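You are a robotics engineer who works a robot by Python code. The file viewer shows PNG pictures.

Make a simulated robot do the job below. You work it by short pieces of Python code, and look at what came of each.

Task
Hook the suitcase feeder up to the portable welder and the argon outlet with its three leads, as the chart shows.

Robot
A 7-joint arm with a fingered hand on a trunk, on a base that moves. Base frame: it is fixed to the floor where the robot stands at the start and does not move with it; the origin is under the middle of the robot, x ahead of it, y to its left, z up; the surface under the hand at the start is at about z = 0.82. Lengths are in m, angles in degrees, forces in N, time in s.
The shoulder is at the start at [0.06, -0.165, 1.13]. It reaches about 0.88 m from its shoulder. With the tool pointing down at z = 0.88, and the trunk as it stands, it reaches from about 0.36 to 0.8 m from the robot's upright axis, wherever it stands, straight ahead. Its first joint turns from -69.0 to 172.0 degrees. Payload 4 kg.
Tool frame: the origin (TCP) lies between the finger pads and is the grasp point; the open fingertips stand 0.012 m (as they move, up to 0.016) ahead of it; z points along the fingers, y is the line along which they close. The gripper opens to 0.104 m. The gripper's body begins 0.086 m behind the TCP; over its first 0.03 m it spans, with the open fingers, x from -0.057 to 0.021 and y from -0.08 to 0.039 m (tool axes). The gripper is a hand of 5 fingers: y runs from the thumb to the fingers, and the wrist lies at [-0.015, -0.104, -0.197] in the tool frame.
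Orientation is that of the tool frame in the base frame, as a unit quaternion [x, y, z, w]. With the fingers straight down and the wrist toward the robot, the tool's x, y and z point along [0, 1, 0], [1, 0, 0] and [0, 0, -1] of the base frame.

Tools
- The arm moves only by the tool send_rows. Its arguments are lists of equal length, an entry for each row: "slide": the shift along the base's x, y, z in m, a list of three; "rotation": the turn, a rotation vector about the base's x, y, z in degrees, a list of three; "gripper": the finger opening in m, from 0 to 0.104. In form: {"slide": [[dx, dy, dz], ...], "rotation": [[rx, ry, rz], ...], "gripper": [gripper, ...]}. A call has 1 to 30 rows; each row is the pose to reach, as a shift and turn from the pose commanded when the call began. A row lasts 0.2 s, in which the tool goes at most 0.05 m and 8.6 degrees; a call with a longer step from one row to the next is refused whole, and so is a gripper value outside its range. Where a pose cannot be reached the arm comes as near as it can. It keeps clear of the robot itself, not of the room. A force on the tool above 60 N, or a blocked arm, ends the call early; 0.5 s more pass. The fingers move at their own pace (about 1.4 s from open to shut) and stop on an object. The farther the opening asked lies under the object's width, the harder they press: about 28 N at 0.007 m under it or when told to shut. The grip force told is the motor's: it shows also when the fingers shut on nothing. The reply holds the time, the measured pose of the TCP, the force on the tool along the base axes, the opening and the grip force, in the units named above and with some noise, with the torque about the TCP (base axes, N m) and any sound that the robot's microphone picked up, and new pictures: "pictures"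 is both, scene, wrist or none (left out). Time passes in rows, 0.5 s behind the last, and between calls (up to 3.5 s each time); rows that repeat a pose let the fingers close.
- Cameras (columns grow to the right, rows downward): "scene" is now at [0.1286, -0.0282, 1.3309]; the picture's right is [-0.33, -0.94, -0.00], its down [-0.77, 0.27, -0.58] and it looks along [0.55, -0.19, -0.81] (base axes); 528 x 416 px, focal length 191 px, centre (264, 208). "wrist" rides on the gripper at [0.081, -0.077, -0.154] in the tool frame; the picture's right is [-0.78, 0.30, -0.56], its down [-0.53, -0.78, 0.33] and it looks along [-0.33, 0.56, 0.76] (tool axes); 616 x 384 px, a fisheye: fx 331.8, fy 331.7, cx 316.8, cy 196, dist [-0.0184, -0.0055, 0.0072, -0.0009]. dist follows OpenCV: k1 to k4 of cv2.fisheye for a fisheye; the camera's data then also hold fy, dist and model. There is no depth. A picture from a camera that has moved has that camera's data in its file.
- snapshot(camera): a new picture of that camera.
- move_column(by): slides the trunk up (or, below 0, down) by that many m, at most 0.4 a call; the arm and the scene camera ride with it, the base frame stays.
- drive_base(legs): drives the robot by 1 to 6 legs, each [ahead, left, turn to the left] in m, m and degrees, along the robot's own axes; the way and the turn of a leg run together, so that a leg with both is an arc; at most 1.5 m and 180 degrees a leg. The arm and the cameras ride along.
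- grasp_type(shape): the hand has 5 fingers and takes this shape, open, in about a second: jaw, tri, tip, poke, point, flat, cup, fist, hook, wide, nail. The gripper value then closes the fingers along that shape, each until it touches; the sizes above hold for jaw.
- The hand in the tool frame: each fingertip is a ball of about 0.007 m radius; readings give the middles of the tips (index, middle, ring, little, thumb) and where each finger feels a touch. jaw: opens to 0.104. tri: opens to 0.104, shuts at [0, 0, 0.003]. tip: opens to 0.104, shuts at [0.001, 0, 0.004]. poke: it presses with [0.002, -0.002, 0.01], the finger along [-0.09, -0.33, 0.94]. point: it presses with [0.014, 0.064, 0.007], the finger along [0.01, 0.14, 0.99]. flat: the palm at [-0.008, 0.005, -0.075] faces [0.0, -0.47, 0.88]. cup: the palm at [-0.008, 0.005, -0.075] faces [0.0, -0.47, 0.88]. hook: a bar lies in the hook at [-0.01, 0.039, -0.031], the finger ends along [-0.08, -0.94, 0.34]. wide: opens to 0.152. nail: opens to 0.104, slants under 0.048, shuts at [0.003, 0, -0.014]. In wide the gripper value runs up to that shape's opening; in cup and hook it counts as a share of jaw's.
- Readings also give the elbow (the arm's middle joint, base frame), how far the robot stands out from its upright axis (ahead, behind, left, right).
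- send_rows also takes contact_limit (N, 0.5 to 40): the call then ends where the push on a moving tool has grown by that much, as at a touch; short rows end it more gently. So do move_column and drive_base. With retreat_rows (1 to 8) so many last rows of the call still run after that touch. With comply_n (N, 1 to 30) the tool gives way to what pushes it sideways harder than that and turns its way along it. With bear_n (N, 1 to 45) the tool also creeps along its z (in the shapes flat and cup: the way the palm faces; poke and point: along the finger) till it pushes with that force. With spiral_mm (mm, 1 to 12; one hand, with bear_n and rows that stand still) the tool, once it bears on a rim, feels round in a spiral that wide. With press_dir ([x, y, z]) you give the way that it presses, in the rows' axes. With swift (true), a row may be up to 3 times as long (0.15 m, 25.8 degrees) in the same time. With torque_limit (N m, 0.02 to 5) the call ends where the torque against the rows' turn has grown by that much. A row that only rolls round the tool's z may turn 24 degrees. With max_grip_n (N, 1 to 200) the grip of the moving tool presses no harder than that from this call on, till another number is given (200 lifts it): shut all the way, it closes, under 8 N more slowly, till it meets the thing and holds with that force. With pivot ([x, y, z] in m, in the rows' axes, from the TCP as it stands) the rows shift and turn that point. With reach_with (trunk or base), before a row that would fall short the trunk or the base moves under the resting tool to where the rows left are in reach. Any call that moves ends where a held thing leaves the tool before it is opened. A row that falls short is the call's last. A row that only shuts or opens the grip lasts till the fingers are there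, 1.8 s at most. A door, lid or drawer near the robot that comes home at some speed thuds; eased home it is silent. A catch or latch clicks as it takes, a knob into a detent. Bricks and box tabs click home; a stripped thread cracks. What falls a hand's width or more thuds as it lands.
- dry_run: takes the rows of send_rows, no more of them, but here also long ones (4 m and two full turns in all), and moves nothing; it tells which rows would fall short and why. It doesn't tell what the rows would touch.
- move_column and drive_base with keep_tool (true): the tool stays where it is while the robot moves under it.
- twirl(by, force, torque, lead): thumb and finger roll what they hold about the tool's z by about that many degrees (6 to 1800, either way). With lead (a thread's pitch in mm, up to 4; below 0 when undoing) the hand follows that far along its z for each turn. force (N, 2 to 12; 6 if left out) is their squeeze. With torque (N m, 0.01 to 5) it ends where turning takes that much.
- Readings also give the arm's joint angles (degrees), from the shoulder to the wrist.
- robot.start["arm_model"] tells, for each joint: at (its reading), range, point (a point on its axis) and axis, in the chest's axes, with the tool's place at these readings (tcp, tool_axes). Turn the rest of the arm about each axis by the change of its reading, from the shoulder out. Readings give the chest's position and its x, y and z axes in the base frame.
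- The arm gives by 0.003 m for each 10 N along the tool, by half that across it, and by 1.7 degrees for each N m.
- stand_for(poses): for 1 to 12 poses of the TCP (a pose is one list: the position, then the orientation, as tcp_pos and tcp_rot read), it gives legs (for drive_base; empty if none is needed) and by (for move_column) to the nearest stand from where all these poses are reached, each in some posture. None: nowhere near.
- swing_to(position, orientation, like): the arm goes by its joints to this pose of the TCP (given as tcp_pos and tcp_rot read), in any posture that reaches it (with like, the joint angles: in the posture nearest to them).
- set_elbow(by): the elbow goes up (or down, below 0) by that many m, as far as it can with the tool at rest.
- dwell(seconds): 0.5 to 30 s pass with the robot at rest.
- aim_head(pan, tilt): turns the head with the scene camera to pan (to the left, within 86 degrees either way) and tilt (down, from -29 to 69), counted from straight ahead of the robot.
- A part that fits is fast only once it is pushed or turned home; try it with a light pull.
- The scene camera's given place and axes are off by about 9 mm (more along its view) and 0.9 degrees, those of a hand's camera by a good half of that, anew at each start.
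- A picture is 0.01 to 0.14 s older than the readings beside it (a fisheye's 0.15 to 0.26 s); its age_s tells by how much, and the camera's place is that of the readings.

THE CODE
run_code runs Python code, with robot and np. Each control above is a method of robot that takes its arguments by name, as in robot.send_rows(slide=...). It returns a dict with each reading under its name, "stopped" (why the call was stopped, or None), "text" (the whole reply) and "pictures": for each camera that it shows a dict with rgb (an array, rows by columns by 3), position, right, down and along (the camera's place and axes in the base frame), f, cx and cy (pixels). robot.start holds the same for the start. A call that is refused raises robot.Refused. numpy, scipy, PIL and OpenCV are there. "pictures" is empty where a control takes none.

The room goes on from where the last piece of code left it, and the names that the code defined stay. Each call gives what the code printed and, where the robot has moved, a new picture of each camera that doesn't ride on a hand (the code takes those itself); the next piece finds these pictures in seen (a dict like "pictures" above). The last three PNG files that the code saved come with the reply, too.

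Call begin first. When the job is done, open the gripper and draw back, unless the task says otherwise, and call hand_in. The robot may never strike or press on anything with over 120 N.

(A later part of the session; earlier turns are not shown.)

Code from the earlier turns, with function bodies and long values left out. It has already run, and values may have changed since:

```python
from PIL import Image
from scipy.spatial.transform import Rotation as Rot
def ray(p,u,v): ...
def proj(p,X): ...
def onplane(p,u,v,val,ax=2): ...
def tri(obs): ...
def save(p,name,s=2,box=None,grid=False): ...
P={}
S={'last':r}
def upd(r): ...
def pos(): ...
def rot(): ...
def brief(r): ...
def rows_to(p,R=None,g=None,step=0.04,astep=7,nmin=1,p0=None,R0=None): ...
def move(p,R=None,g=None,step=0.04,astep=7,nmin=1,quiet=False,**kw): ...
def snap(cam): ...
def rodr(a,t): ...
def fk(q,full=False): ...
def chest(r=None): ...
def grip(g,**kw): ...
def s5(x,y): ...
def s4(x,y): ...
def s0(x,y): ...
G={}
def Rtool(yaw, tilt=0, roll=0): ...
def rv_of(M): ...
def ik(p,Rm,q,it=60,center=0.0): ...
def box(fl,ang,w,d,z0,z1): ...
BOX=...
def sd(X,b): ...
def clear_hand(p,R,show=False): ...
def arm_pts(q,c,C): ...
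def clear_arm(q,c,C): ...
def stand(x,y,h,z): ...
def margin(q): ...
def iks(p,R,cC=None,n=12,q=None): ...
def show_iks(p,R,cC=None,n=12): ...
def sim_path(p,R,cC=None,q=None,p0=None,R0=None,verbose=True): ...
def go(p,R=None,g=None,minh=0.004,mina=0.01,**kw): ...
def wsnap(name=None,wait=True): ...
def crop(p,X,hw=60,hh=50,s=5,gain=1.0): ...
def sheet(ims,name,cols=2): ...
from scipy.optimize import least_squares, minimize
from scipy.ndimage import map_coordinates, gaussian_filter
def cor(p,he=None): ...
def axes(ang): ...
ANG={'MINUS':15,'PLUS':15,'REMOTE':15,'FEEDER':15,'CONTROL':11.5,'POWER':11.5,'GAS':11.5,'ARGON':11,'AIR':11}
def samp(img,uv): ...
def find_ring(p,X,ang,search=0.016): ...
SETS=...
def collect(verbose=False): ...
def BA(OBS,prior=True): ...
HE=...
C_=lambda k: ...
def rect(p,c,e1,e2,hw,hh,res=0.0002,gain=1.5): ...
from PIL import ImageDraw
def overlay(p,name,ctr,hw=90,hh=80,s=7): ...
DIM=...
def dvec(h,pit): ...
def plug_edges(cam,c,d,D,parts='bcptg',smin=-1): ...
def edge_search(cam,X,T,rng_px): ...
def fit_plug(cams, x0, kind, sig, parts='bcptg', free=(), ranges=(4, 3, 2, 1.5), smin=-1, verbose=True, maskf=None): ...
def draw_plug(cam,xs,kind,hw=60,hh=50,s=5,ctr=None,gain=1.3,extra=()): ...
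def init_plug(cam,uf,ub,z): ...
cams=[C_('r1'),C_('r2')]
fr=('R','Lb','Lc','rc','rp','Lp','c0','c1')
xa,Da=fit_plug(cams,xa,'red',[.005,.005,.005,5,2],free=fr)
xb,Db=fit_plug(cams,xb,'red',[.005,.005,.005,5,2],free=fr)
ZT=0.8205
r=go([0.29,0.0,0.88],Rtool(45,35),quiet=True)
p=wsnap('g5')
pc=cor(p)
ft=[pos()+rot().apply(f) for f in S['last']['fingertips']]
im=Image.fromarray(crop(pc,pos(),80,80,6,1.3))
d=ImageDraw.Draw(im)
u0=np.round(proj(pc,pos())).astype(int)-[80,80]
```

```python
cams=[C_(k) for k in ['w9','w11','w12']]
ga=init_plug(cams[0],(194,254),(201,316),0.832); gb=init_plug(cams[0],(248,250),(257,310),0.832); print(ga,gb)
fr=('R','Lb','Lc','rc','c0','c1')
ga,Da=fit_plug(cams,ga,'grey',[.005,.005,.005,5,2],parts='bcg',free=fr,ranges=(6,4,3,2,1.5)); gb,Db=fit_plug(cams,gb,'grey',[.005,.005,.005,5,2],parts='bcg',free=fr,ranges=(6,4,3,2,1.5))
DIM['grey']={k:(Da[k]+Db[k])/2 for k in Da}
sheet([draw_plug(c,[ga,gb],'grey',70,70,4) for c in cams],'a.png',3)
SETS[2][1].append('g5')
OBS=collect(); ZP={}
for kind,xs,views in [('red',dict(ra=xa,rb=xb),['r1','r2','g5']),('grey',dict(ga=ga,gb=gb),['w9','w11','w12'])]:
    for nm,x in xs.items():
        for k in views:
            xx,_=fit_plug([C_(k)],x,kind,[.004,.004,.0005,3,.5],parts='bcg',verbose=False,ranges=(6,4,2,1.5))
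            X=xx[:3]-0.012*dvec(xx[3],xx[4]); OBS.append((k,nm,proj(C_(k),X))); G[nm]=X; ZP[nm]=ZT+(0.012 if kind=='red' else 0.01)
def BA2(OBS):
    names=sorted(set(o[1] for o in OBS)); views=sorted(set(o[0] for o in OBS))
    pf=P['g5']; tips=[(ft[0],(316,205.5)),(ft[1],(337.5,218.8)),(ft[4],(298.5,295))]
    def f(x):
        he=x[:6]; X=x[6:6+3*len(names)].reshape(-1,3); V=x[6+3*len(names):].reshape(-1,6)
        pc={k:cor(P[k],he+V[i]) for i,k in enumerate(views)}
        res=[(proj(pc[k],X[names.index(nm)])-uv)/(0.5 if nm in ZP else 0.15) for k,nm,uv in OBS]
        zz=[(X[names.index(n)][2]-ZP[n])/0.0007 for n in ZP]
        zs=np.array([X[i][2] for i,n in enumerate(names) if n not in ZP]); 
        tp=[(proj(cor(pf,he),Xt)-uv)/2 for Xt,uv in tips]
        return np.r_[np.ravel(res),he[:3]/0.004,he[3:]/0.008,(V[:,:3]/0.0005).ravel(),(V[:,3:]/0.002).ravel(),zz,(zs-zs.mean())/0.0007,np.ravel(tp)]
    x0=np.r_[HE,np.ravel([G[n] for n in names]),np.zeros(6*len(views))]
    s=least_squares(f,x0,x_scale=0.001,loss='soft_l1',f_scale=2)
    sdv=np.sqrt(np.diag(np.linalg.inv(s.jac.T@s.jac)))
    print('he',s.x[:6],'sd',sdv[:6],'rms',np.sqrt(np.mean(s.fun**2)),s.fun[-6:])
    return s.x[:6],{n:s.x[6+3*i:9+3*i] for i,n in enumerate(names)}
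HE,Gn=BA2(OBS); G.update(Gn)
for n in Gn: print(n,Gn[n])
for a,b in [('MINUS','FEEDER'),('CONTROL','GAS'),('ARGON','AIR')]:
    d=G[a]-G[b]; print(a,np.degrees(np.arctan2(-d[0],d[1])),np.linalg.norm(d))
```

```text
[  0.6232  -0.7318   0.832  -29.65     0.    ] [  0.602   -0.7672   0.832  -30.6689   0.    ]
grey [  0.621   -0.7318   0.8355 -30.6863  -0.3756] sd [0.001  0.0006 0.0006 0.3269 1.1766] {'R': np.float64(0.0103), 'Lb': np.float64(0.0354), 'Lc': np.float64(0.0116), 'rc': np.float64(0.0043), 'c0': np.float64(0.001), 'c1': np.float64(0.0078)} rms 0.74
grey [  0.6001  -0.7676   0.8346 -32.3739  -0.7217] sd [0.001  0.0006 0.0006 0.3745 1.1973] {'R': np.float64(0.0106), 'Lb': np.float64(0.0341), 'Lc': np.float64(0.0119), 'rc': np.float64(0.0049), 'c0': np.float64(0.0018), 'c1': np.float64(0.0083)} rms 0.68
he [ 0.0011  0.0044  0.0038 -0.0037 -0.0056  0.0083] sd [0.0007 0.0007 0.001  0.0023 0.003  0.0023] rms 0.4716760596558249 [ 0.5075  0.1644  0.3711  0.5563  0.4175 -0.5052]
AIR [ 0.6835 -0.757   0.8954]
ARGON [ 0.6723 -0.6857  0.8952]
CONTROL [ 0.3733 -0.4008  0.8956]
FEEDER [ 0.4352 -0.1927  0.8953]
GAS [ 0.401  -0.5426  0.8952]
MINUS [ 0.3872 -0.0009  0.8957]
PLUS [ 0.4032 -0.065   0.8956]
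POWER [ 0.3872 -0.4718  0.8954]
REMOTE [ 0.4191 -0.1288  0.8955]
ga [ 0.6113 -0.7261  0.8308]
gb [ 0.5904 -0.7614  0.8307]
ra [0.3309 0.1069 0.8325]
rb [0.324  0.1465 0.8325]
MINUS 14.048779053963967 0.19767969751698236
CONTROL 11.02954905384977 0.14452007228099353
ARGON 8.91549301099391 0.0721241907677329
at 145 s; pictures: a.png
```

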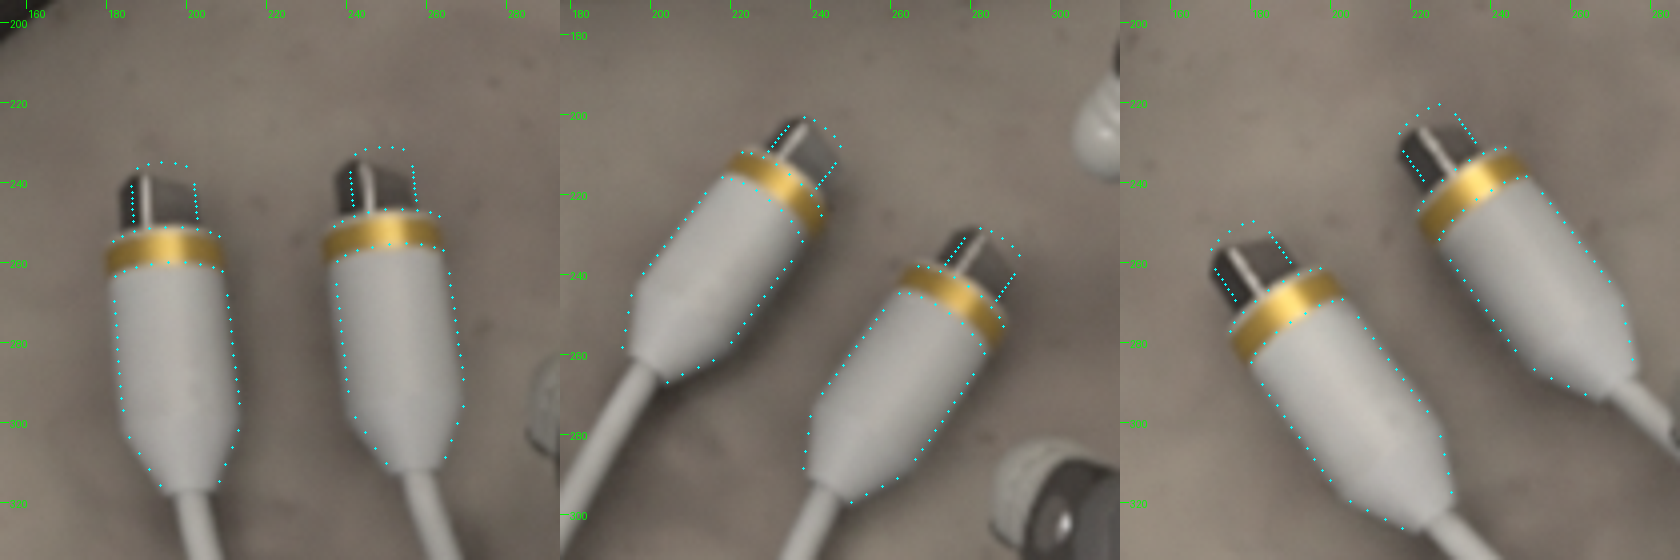

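```python
ANG.update({k:14.0 for k in ['MINUS','PLUS','REMOTE','FEEDER']}); ANG.update({k:11.0 for k in ['CONTROL','POWER','GAS']}); ANG.update({'ARGON':8.9,'AIR':8.9})
BOX['welder']=box((0.3775,0.038),14,0.277,0.265,0.82,1.08); BOX['feeder']=box((0.3655,-0.361),11,0.224,0.272,0.82,1.04)
def interp(wps,p0=None,R0=None,step=0.03,astep=7):
    p0=pos() if p0 is None else np.array(p0); R0=rot() if R0 is None else R0; out=[]
    for p,R in wps:
        p=np.array(p,float); rv=(R*R0.inv()).as_rotvec(degrees=True)
        n=max(1,int(np.ceil(np.linalg.norm(p-p0)/step)),int(np.ceil(np.linalg.norm(rv)/astep)))
        out+=[(p0+(p-p0)*(i+1)/n,Rot.from_rotvec(rv*(i+1)/n,degrees=True)*R0) for i in range(n)]
        p0,R0=p,R
    return out
def mkrows(poses,g=None):
    p0,R0=pos(),rot(); g=S['g'] if g is None else g
    return dict(slide=[list(p-p0) for p,R in poses],rotation=[list((R*R0.inv()).as_rotvec(degrees=True)) for p,R in poses],gripper=[g]*len(poses))
def sim(wps,cC=None,q=None,p0=None,R0=None,center=0.1,verbose=True):
    c,C=cC or chest(); q=np.array(S['last']['joint angles'] if q is None else q,float); worst=(9,);wa=(9,);we=0;mg=999
    for pp,RR in interp(wps,p0,R0):
        q,e=ik(C.T@(pp-c),C.T@RR.as_matrix(),q,it=15,center=center); we=max(we,e); mg=min(mg,margin(q))
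        ch=clear_hand(pp,RR); ch.pop('table',None); k,v=list(ch.items())[0]; worst=min(worst,(v[0],k,v[1])); wa=min(wa,clear_arm(q,c,C))
    if verbose: print('sim hand',worst,'arm',wa,'err',round(we,4),'margin',round(mg),np.round(q))
    return worst[0],wa[0],we,mg,q
def dry(wps):
    ps=interp(wps,step=0.1,astep=20)
    return robot.dry_run(**mkrows(ps[:30]))['text'].split('\nfingertips')[0]
def path(wps,g=None,step=0.03,astep=7,check=True,quiet=False,minh=0.003,**kw):
    if check:
        h,a,e,mg,q=sim(wps); t=dry(wps)
        if h<minh or a<0.005 or not t.startswith('every'): raise Exception(t)
    ps=interp(wps,step=step,astep=astep)
    if g is not None: S['g']=g
    while ps:
        r=upd(robot.send_rows(**mkrows(ps[:22]),**kw)); ps=ps[22:]
        if r['stopped'] or 'out of reach' in r['text']: brief(r); return r
    if not quiet: brief(r)
    return r
def drive(legs,**kw):
    x,y,h=S['last']['robot x, y, heading']; c,C=chest(); p,R=pos(),rot(); b=np.array([x,y,0]); worst=(9,); wa=(9,); q=np.array(S['last']['joint angles'])
    if not kw.get('keep_tool'):
        for a,l,t in legs:
            for i in range(12):
                Rz=Rot.from_euler('z',t/12,degrees=True); d=Rot.from_euler('z',h+t/24,degrees=True).apply([a/12,l/12,0]); h+=t/12
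                p=b+d+Rz.apply(p-b); c=b+d+Rz.apply(c-b); C=Rz.as_matrix()@C; R=Rz*R; b=b+d
                k,v=list(clear_hand(p,R).items())[0]; worst=min(worst,(v[0],k)); wa=min(wa,clear_arm(q,c,C))
        print('drive clearance',worst,wa)
        if worst[0]<0.02 or wa[0]<0.02: raise Exception('too close')
    r=upd(robot.drive_base(legs=legs,**kw)); print(r['stopped'],r['robot x, y, heading'],r['tcp_pos'],r['chest position']); return r
cams=[C_(k) for k in ['r1','r2','g5']]
xa,_=fit_plug(cams,np.r_[xa[:2],0.8325,xa[3],0],'red',[.004,.004,.001,3,1],parts='bcg')
gp=xa[:3]-0.019*dvec(xa[3],0); print(gp)
ya=xa[3]+180
W=[(gp+[0,0,0.06],Rtool(ya)),(gp+[0,0,0.004],Rtool(ya)),(gp+[-0.02,-0.003,0.03],Rtool(ya)),([0.27,0.09,0.865],Rtool(30)),([0.245,0.04,0.865],Rtool(100)),([0.265,-0.01,0.865],Rtool(165)),([0.30,-0.02,0.86],Rtool(200)),([0.30,-0.02,0.837],Rtool(200))]
sim(W); print(dry(W))
```

```text
red [   0.3194    0.1044    0.8317 -170.1761   -0.0247] sd [0.0001 0.0001 0.0002 0.2536 0.3862] {} rms 0.55
[0.3381 0.1077 0.8317]
sim hand (0.008, 'welder', 20) arm (0.008, 'welder') err 0.0 margin 2 [ 53.  39. -62.  55. 104. -77. -95.]
every row is in reach
at 145 s; pictures: scene
```

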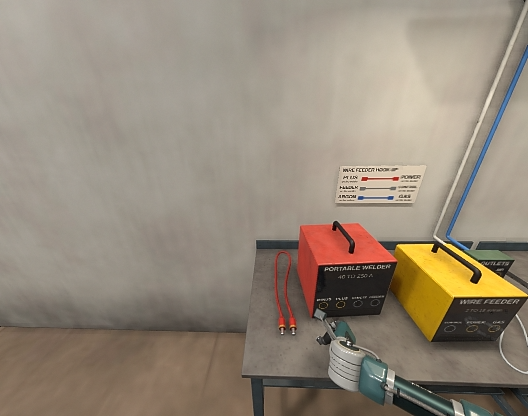

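```python
r=path([([0.29,0.07,0.90],Rtool(25,15)),(gp+[0,-0.003,0.06],Rtool(ya))],g=0.034)
p=wsnap('r3'); xa,_=fit_plug([cor(p)],np.r_[xa[:2],0.8325,xa[3],0],'red',[.004,.004,.0005,3,.5],parts='bcg')
gp=xa[:3]-0.019*dvec(xa[3],0); ya=xa[3]+180; print(gp)
r=move(gp+[0,-0.003,0.02],Rtool(ya),quiet=True)
r=move(gp+[0,-0.003,0.004],Rtool(ya),step=0.003,contact_limit=4)
p2=wsnap('r4'); sheet([draw_plug(cor(q),xa,'red',90,70,4) for q in (p,p2)],'a.png'); brief(S['last'])
```

```text
sim hand (0.021, 'welder', 5) arm (0.11, 'welder') err 0.0 margin 2 [  62.    9.  -69.   55.   30. -111.  129.]
stopped: None | tcp_pos: [0.3389, 0.1056, 0.8935] | tcp_rot: [0.996, 0.086, -0.001, 0.004] | wrist_force: [0.3, -0.3, 0.0] | wrist_torque: [0.0, 0.02, 0.03] | width: 0.0326 | grasp_force: 0.1 | joint angles: [58.3, 7.6, -61.0, 55.6, 21.2, -113.6, 125.4]
   > joints allow a turn about the tool's z of: [30.0, -210.0]
red [   0.3201    0.1043    0.8321 -170.1556    0.1257] sd [0.0002 0.0003 0.0004 0.5206 0.4794] {} rms 0.42
[0.3389 0.1075 0.8321]
stopped: None | tcp_pos: [0.3375, 0.1037, 0.8338] | tcp_rot: [0.996, 0.086, -0.001, 0.0] | wrist_force: [0.4, 0.3, 0.1] | wrist_torque: [-0.01, -0.05, 0.02] | width: 0.0326 | grasp_force: 0.1 | joint angles: [55.6, 5.3, -63.2, 47.3, 21.0, -104.8, 126.7]
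   > joints allow a turn about the tool's z of: [20.0, -130.0]
stopped: None | tcp_pos: [0.3376, 0.104, 0.834] | tcp_rot: [0.996, 0.086, 0.0, -0.001] | wrist_force: [0.0, -0.2, 0.1] | wrist_torque: [0.0, 0.03, -0.01] | width: 0.0326 | grasp_force: 0.1 | joint angles: [55.7, 5.3, -63.2, 47.3, 20.9, -104.8, 126.7]
   > mean force: [0.31, -0.05, -0.15]
at 151 s; pictures: scene, a.png
```

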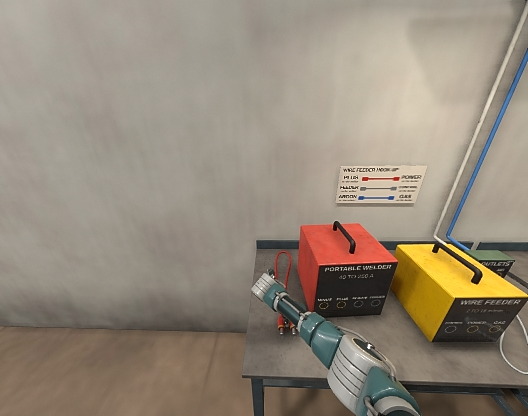

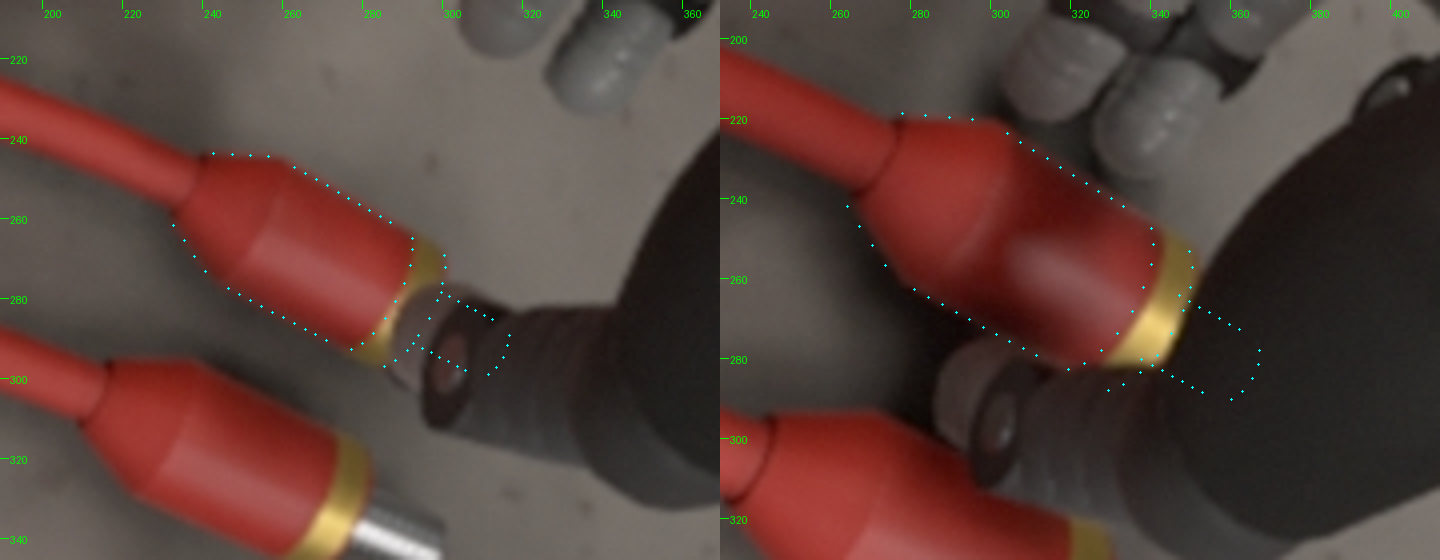

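```python
r=move(pos()+[0,0.001,0.0015],quiet=True)
r=grip(0.012,max_grip_n=15); brief(r); print(r['fingertips'])
r=move(pos()+[-0.015,-0.002,0.025],step=0.008); print(r['fingertips'])
p=wsnap('r5'); save(p,'a.png',2)
```

```text
stopped: None | tcp_pos: [0.3369, 0.1054, 0.8356] | tcp_rot: [0.996, 0.086, 0.0, -0.001] | wrist_force: [0.2, -0.3, 0.0] | wrist_torque: [0.01, -0.03, -0.01] | width: 0.0204 | grasp_force: 14.8 | joint angles: [55.8, 5.1, -63.1, 47.2, 20.9, -104.9, 126.7]
   > mean force: [-0.07, -0.2, 0.12]
   > touch: [[0.0092, 0.0118, 0.004], [-0.0084, 0.012, 0.0048], -, -, [0.0007, -0.0129, 0.0029]]
   > joints allow a turn about the tool's z of: [20.0, -130.0]
[[0.0093, 0.0164, 0.004], [-0.0083, 0.0178, 0.0037], [-0.0251, -0.0075, -0.0621], [-0.0362, -0.0086, -0.0687], [-0.0001, -0.0184, 0.0036]]
stopped: None | tcp_pos: [0.3227, 0.1022, 0.8611] | tcp_rot: [0.996, 0.086, -0.001, 0.0] | wrist_force: [0.0, -0.4, -1.2] | wrist_torque: [-0.03, 0.01, -0.02] | width: 0.0199 | grasp_force: 15.1 | joint angles: [54.8, 8.8, -61.9, 57.7, 21.3, -111.8, 127.9]
   > touch: [[0.008, 0.0122, 0.0039], [-0.0085, 0.0118, 0.0033], -, -, [0.0002, -0.0126, 0.0034]]
   > joints allow a turn about the tool's z of: [40.0, -220.0]
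[[0.0076, 0.0171, 0.0037], [-0.0083, 0.0178, 0.0037], [-0.0253, -0.004, -0.0645], [-0.0371, -0.0062, -0.0715], [-0.0001, -0.0184, 0.0036]]
at 155 s; pictures: scene, a.png
```

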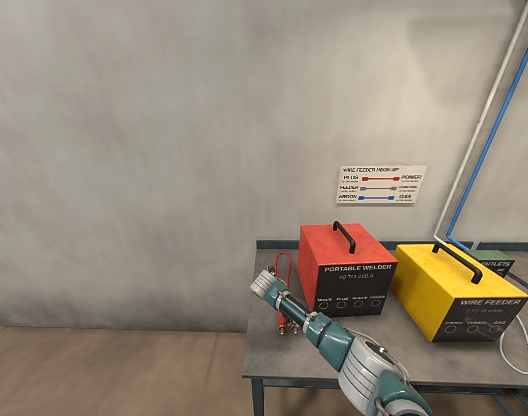

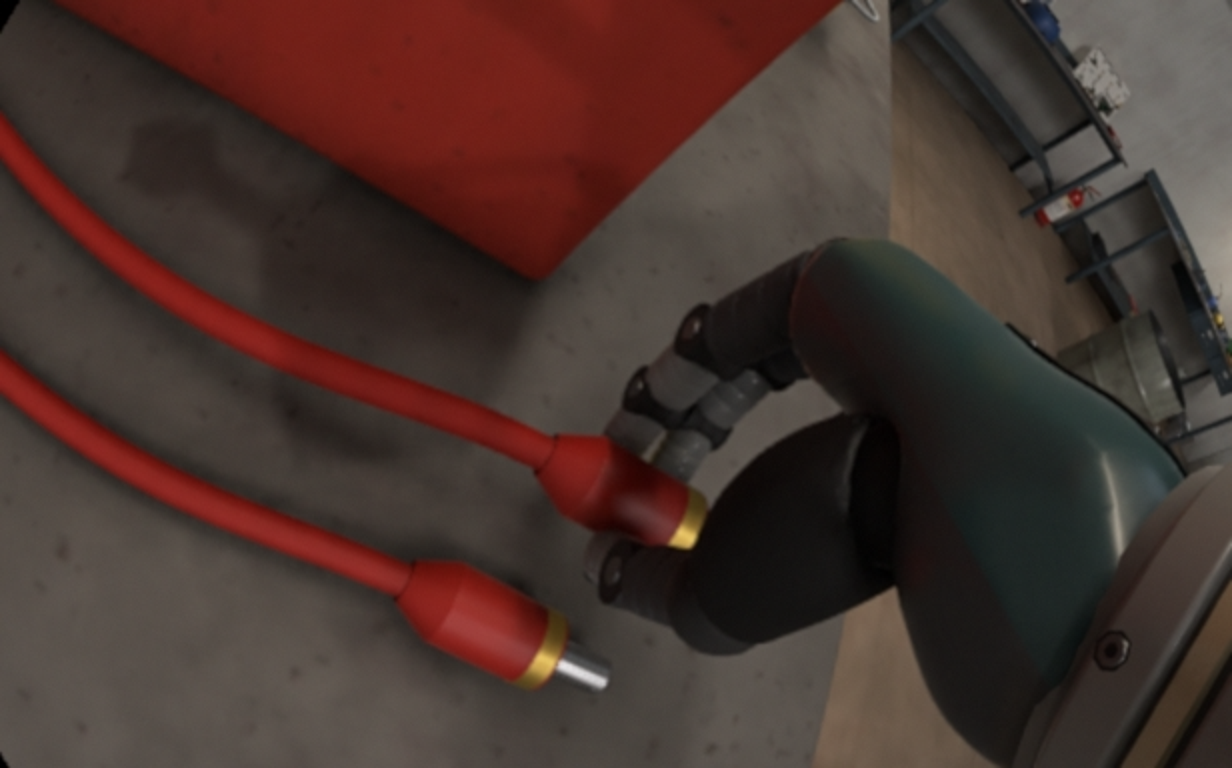

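```python
W=[([0.265,0.09,0.865],Rtool(30)),([0.235,0.04,0.865],Rtool(100)),([0.25,-0.01,0.865],Rtool(165)),([0.285,-0.025,0.86],Rtool(200))]
r=path(W,step=0.015,astep=6); print(r['fingertips'],r['elbow'])
p=wsnap('r6'); save(p,'a.png',2)
r=upd(robot.aim_head(pan=-15,tilt=40)); save(r['pictures']['scene'],'b.png',4,box=(140,100,400,320))
```

```text
sim hand (0.024, 'welder', 20) arm (0.024, 'welder') err 0.0 margin 3 [ 53.  45. -64.  64. 105. -76. -91.]
Traceback (most recent call last):
  File "code35", line 3, in <module>
    r=path(W,step=0.015,astep=6); print(r['fingertips'],r['elbow'])
  File "code32", line 28, in path
    if h<minh or a<0.005 or not t.startswith('every'): raise Exception(t)
                                                       ^^^^^^^^^^^^^^^^^^
Exception: would fall short: row 12 (row 12: joint 7 at its end (1 is at the shoulder); short by 0.004 m and 57.0 degrees; another posture of the arm reaches the last pose; with reach_with the robot looks for a place from which the rows are in reach)
at 155 s; pictures: scene
```

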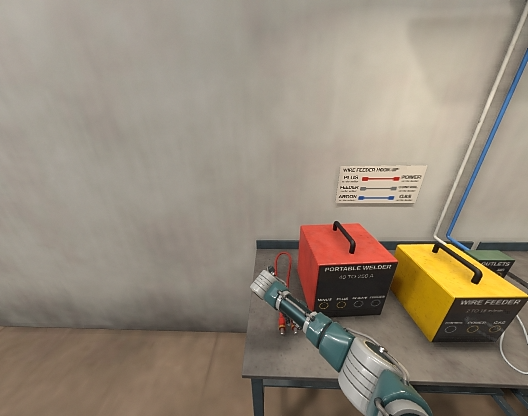

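```python
def mkrows(poses,g=None):
    p0,R0=pos(),rot(); g=S['g'] if g is None else g; rv=[]; prev=np.zeros(3)
    for p,R in poses:
        v=(R*R0.inv()).as_rotvec(degrees=True); n=np.linalg.norm(v)
        if n>90:
            v2=v*(n-360)/n
            if np.linalg.norm(v2-prev)<np.linalg.norm(v-prev): v=v2
        rv.append(list(v)); prev=v
    return dict(slide=[list(p-p0) for p,R in poses],rotation=rv,gripper=[g]*len(poses))
r=path(W,step=0.015,astep=6); print(r['fingertips'],r['elbow'])
p=wsnap('r6'); save(p,'a.png',2)
r=upd(robot.aim_head(pan=-15,tilt=40)); save(r['pictures']['scene'],'b.png',4,box=(140,100,400,320))
```

```text
sim hand (0.024, 'welder', 20) arm (0.024, 'welder') err 0.0 margin 3 [ 53.  45. -64.  64. 105. -76. -91.]
stopped: None | tcp_pos: [0.2827, -0.0238, 0.8588] | tcp_rot: [-0.175, 0.985, 0.005, 0.001] | wrist_force: [0.4, 2.8, -0.7] | wrist_torque: [0.06, -0.03, -0.21] | width: 0.0184 | grasp_force: 15.6 | joint angles: [63.7, 47.4, -84.2, 65.3, 119.5, -67.9, -94.6]
   > touch: [[0.0094, 0.0141, 0.0036], [-0.0078, 0.0113, 0.0043], -, -, [0.0002, -0.0129, 0.0032]]
   > joints allow a turn about the tool's z of: [50.0, -100.0]
[[0.0078, 0.0177, 0.0034], [-0.009, 0.0153, 0.0037], [-0.0247, -0.0042, -0.0658], [-0.0371, -0.0062, -0.0715], [0.0009, -0.0173, 0.0032]] [0.0624, -0.2543, 1.1716]
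at 165 s; pictures: scene, a.png, b.png
```

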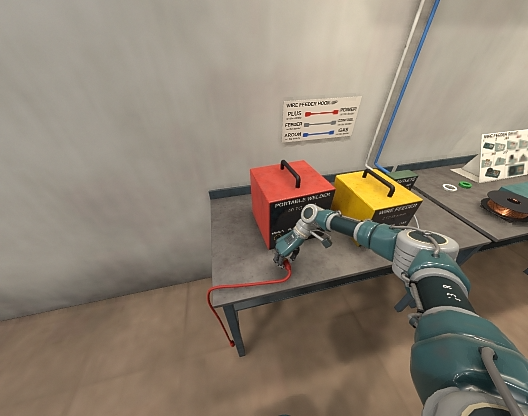

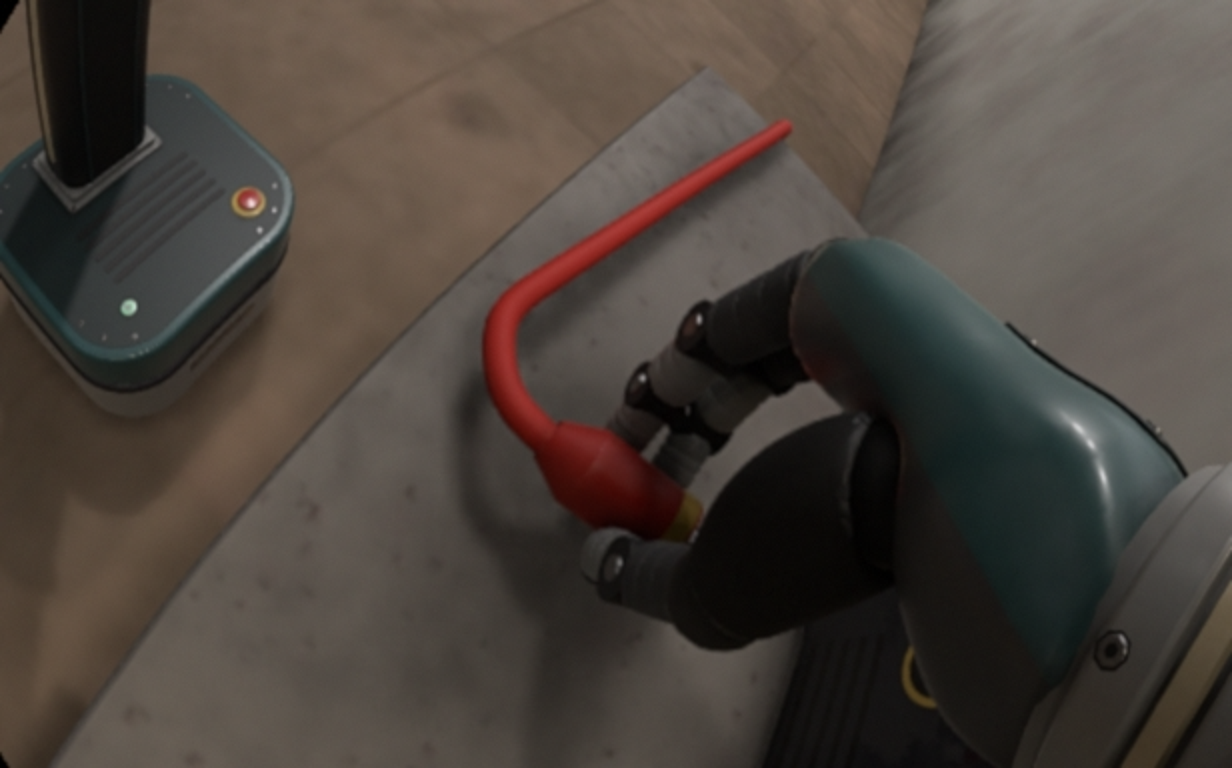

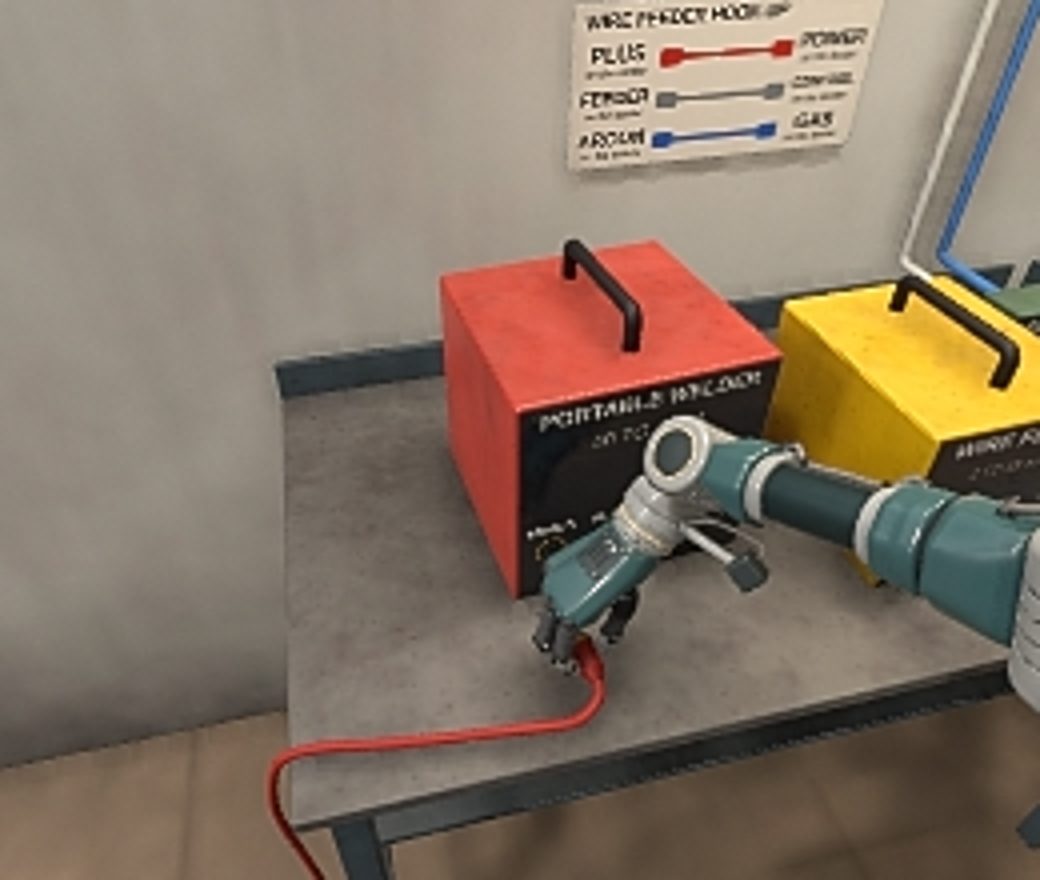

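```python
pts=[(145,248),(118,208),(100,165),(97,120),(104,80),(98,64),(80,67),(64,95),(64,160),(78,220),(104,274)]
cab=np.array([onplane(C_('g5'),*u,0.8255) for u in pts]); print(cab[:,:2].round(3).tolist(),np.linalg.norm(np.diff(cab,axis=0),axis=1).sum())
r=grip(0.005,max_grip_n=28); brief(r)
r=path([([0.30,-0.05,0.90],Rtool(150)),([0.32,-0.08,0.95],Rtool(102))],step=0.012,astep=5)
r=upd(robot.aim_head(pan=0,tilt=50)); save(r['pictures']['scene'],'b.png',4,box=(140,100,400,340))
p=wsnap('r7'); save(p,'a.png',1.5)
```

```text
[[0.375, 0.113], [0.429, 0.132], [0.498, 0.148], [0.586, 0.152], [0.687, 0.143], [0.757, 0.157], [0.784, 0.195], [0.706, 0.218], [0.539, 0.201], [0.438, 0.18], [0.368, 0.157]] 0.8610689230983053
stopped: None | tcp_pos: [0.2829, -0.0237, 0.859] | tcp_rot: [-0.176, 0.984, 0.005, 0.0] | wrist_force: [-0.6, 3.8, -1.9] | wrist_torque: [0.04, -0.01, -0.23] | width: 0.0155 | grasp_force: 27.8 | joint angles: [63.7, 47.2, -84.3, 65.1, 119.4, -68.0, -94.6]
   > mean force: [-0.43, 3.27, -0.84]
   > touch: [[0.0097, 0.0135, 0.0044], [-0.0073, 0.0107, 0.0041], -, -, [0.0009, -0.0132, 0.0029]]
   > joints allow a turn about the tool's z of: [50.0, -100.0]
sim hand (0.028, 'welder', 5) arm (0.036, 'welder') err 0.0 margin 41 [ 50.  65. -62. 103.  48. -56.  43.]
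stopped: None | tcp_pos: [0.3208, -0.0824, 0.9531] | tcp_rot: [0.629, 0.778, -0.004, -0.007] | wrist_force: [-0.6, 1.4, -2.3] | wrist_torque: [-0.08, 0.04, 0.07] | width: 0.0153 | grasp_force: 28.1 | joint angles: [76.8, 67.1, -94.5, 102.9, 52.8, -48.1, 50.8]
   > touch: [[0.01, 0.0112, 0.0032], [-0.0098, 0.0121, 0.0034], -, -, [-0.002, -0.0134, 0.0035]]
   > joints allow a turn about the tool's z of: [150.0, -180.0]
at 175 s; pictures: scene, b.png, a.png
```

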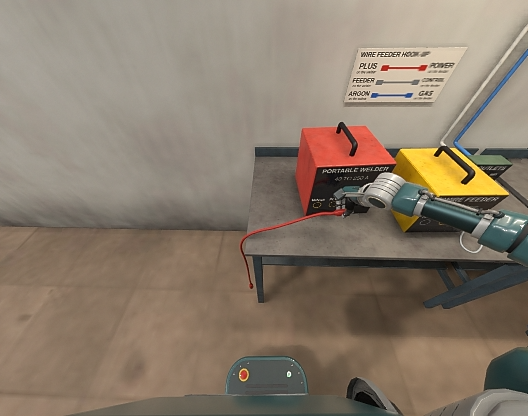

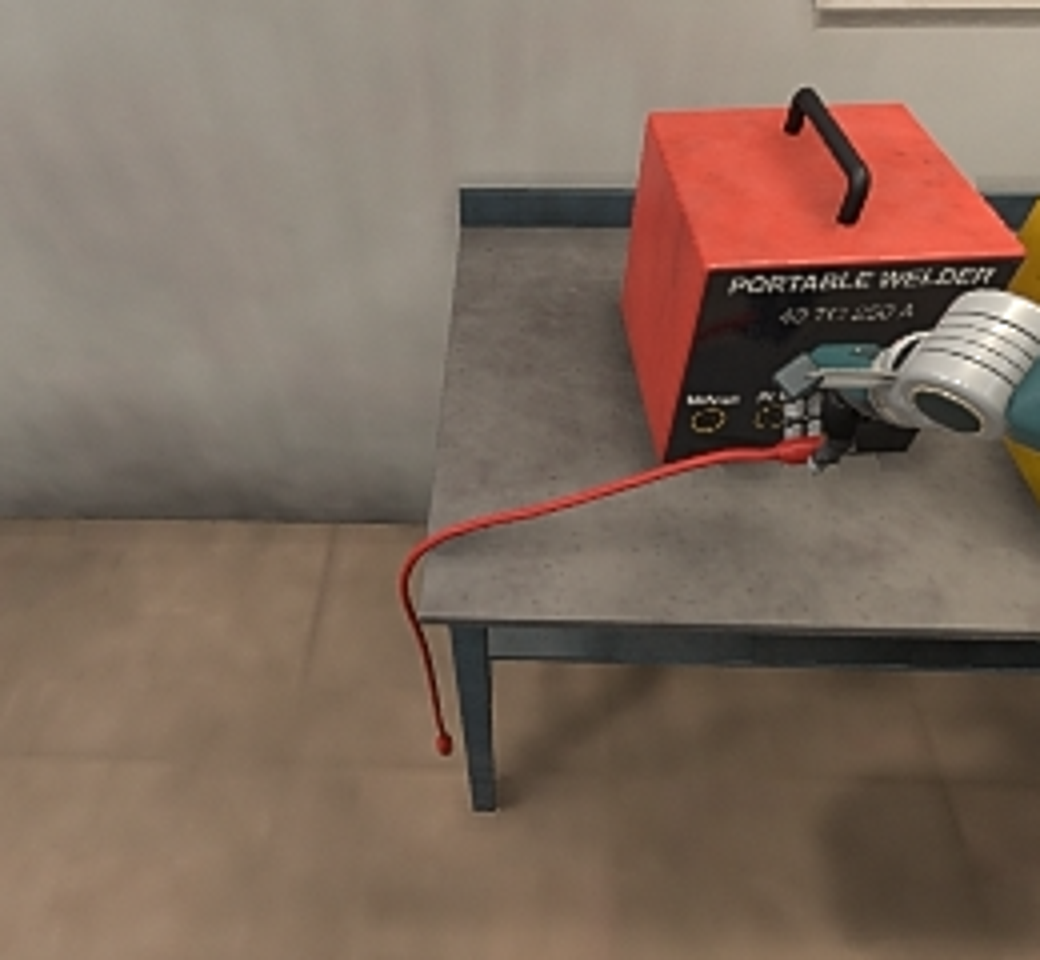

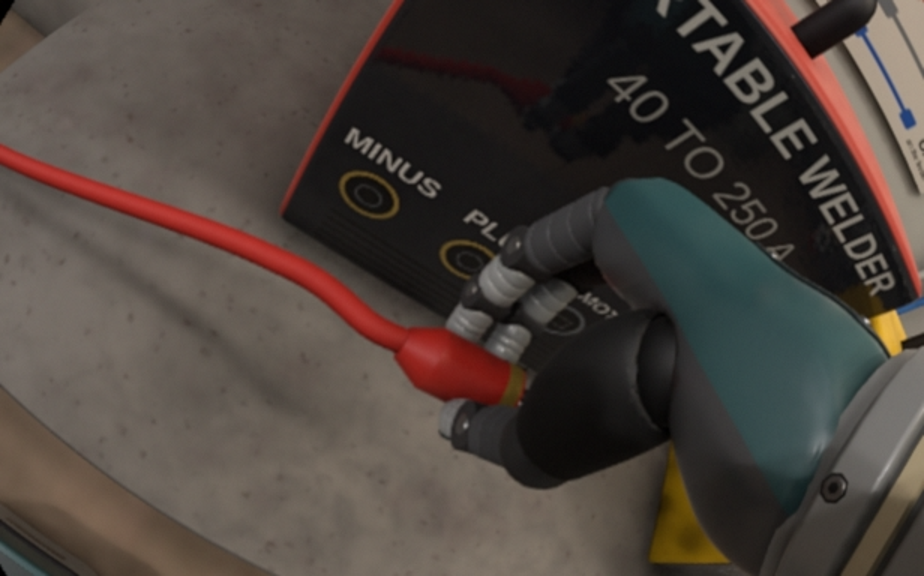

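```python
r=upd(robot.move_column(by=0.135)); brief(r)
r=drive([[0,-0.2,0]])
r=path([([0.37,-0.29,1.30],Rtool(102,0))],step=0.012)
r=upd(robot.aim_head(pan=20,tilt=50)); save(r['pictures']['scene'],'b.png',2.5)
```

```text
stopped: None | tcp_pos: [0.3206, -0.0811, 1.088] | tcp_rot: [0.628, 0.778, -0.004, -0.005] | wrist_force: [-0.4, 1.5, -2.5] | wrist_torque: [-0.06, 0.04, 0.03] | width: 0.0145 | grasp_force: 27.9 | joint angles: [76.5, 67.0, -94.5, 102.8, 52.4, -47.9, 50.9]
   > touch: [[0.0102, 0.0124, 0.0035], [-0.0084, 0.0101, 0.0043], -, -, [0.0013, -0.0121, 0.0031]]
drive clearance (0.047, 'welder') (0.215, 'feeder')
None [-0.2553, -0.1106, 11.5] [0.3609, -0.2751, 1.0863] [-0.2497, -0.1139, 1.4114]
sim hand (0.069, 'welder', 3) arm (0.238, 'feeder') err 0.0 margin 39 [ 89.  68. -73. 103.  72. -74.  34.]
stopped: None | tcp_pos: [0.3699, -0.2917, 1.2987] | tcp_rot: [0.629, 0.777, 0.0, 0.0] | wrist_force: [-0.6, 1.8, -2.4] | wrist_torque: [-0.09, 0.01, 0.02] | width: 0.0136 | grasp_force: 28.1 | joint angles: [93.7, 69.3, -80.3, 103.6, 73.2, -71.9, 35.6]
   > touch: [[0.0123, 0.0114, 0.0042], [-0.0065, 0.0113, 0.0039], -, -, [0.0009, -0.0134, 0.0029]]
   > joints allow a turn about the tool's z of: [160.0, -120.0]
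at 187 s; pictures: scene, b.png
```

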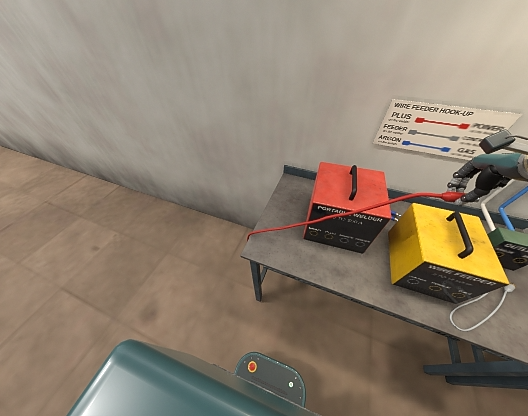

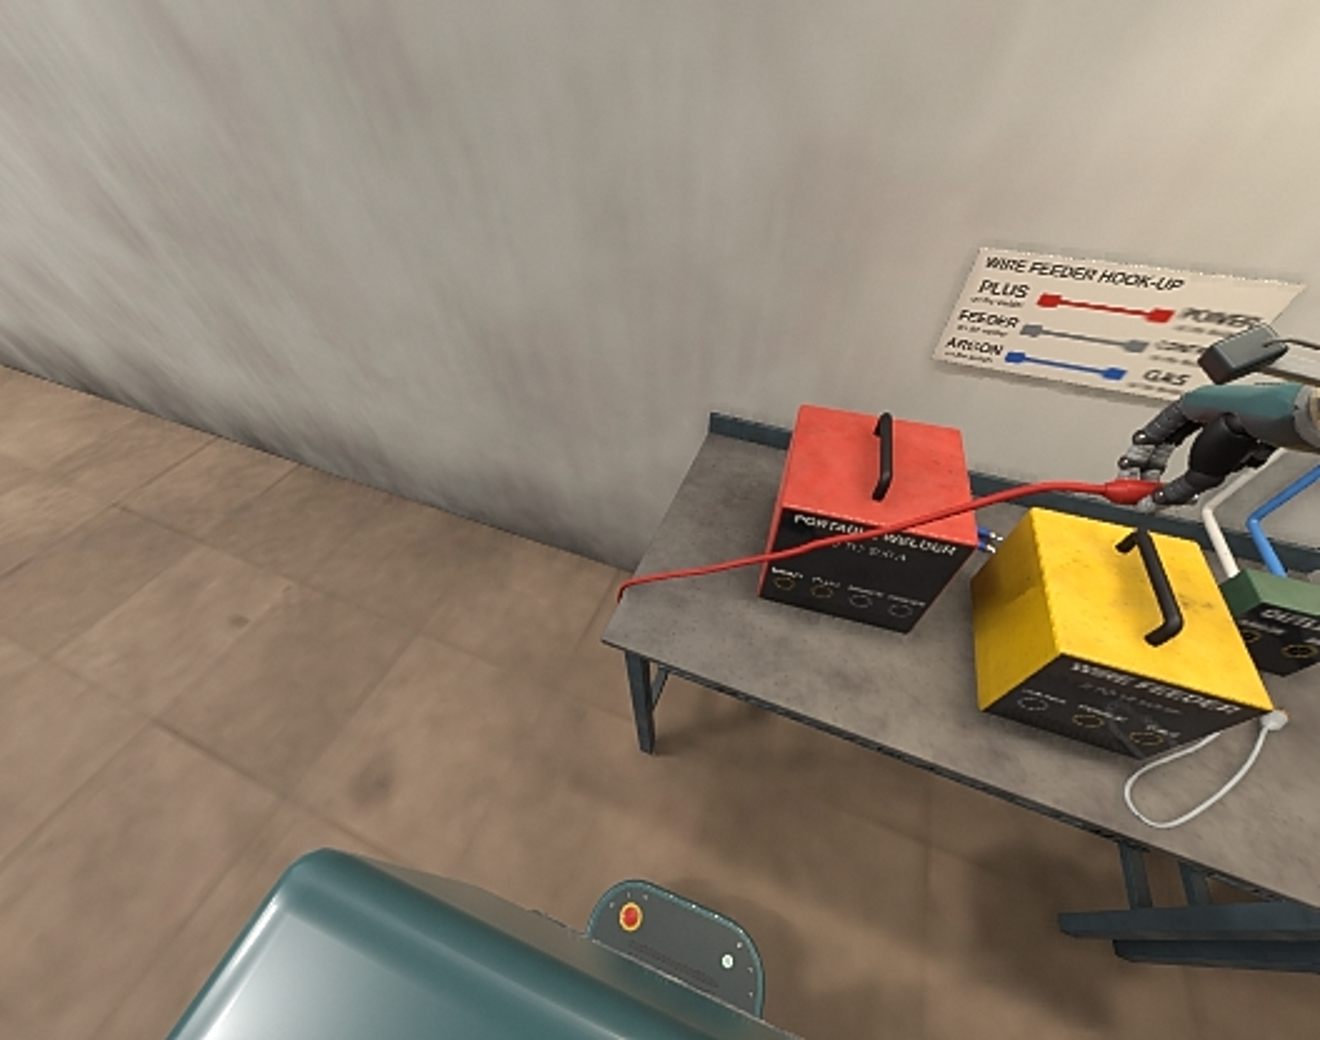

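```python
r=path([([0.335,-0.33,1.30],Rtool(102,0))],step=0.012,quiet=True)
r=drive([[0,-0.25,0]],contact_limit=8); brief(r)
r=upd(robot.aim_head(pan=20,tilt=50)); P['s8']=r['pictures']['scene']; save(r['pictures']['scene'],'b.png',2.5)
```

```text
sim hand (0.23, 'welder', 0) arm (0.396, 'hF') err 0.0 margin 35 [ 92.  78. -78. 109.  76. -71.  32.]
drive clearance (0.201, 'hF') (0.386, 'hF')
None [-0.2068, -0.3426, 11.6] [0.3826, -0.561, 1.3016] [-0.2006, -0.3513, 1.4163]
stopped: None | tcp_pos: [0.3826, -0.561, 1.3016] | tcp_rot: [0.629, 0.778, 0.0, 0.0] | wrist_force: [-0.1, 1.3, -2.1] | wrist_torque: [-0.04, 0.0, -0.03] | width: 0.0151 | grasp_force: 28.0 | joint angles: [93.2, 77.7, -78.6, 109.6, 75.6, -72.0, 33.2]
   > touch: [[0.0077, 0.0102, 0.0041], [-0.0081, 0.0107, 0.0032], -, -, [0.0002, -0.0133, 0.0028]]
at 195 s; pictures: scene, b.png
```

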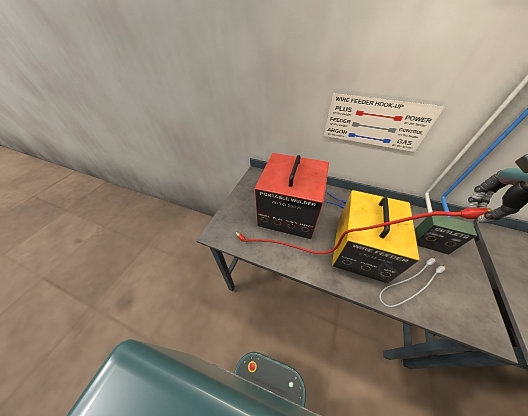

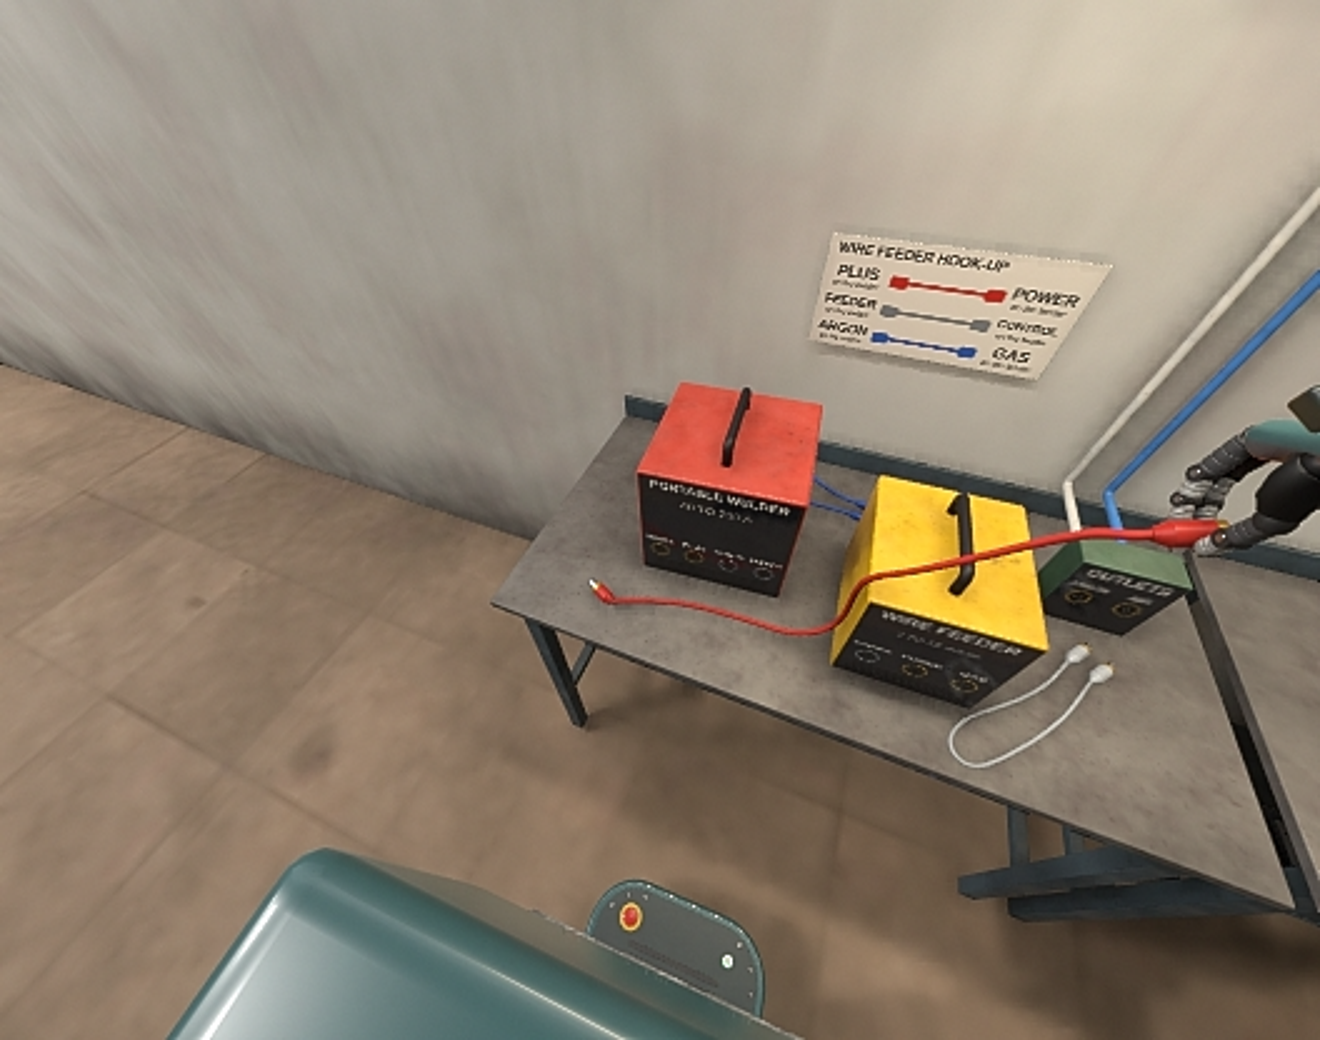

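```python
print(onplane(P['s8'],236,233,0.8325),onplane(P['s8'],245,240,0.8325))
r=drive([[0,-0.12,0]],keep_tool=True)
r=path([([0.37,-0.66,1.17],Rtool(104,0)),([0.385,-0.76,1.03],Rtool(110,0))],step=0.012)
r=upd(robot.aim_head(pan=10,tilt=50)); P['s8']=r['pictures']['scene']; save(r['pictures']['scene'],'b.png',4,box=(170,130,500,360))
```

```text
[0.275  0.0899 0.8325] [0.2663 0.0299 0.8325]
None [-0.1788, -0.4647, 11.9] [0.384, -0.5626, 1.3025] [-0.1754, -0.4677, 1.4173]
sim hand (0.119, 'feeder', 0) arm (0.263, 'feeder') err 0.0 margin 24 [ 53.  82. -82.  98.  68. -26.  19.]
stopped: None | tcp_pos: [0.3862, -0.7589, 1.0275] | tcp_rot: [0.574, 0.819, 0.001, 0.002] | wrist_force: [0.4, 1.1, -1.2] | wrist_torque: [0.12, -0.01, -0.03] | width: 0.0157 | grasp_force: 27.5 | joint angles: [62.8, 82.0, -93.0, 98.1, 65.7, -25.1, 22.1]
   > touch: [[0.0089, 0.0096, 0.0049], [-0.0119, 0.0109, 0.0031], -, -, [-0.0004, -0.0138, 0.0032]]
   > joints allow a turn about the tool's z of: [0.0, 0.0]
at 207 s; pictures: scene, b.png
```

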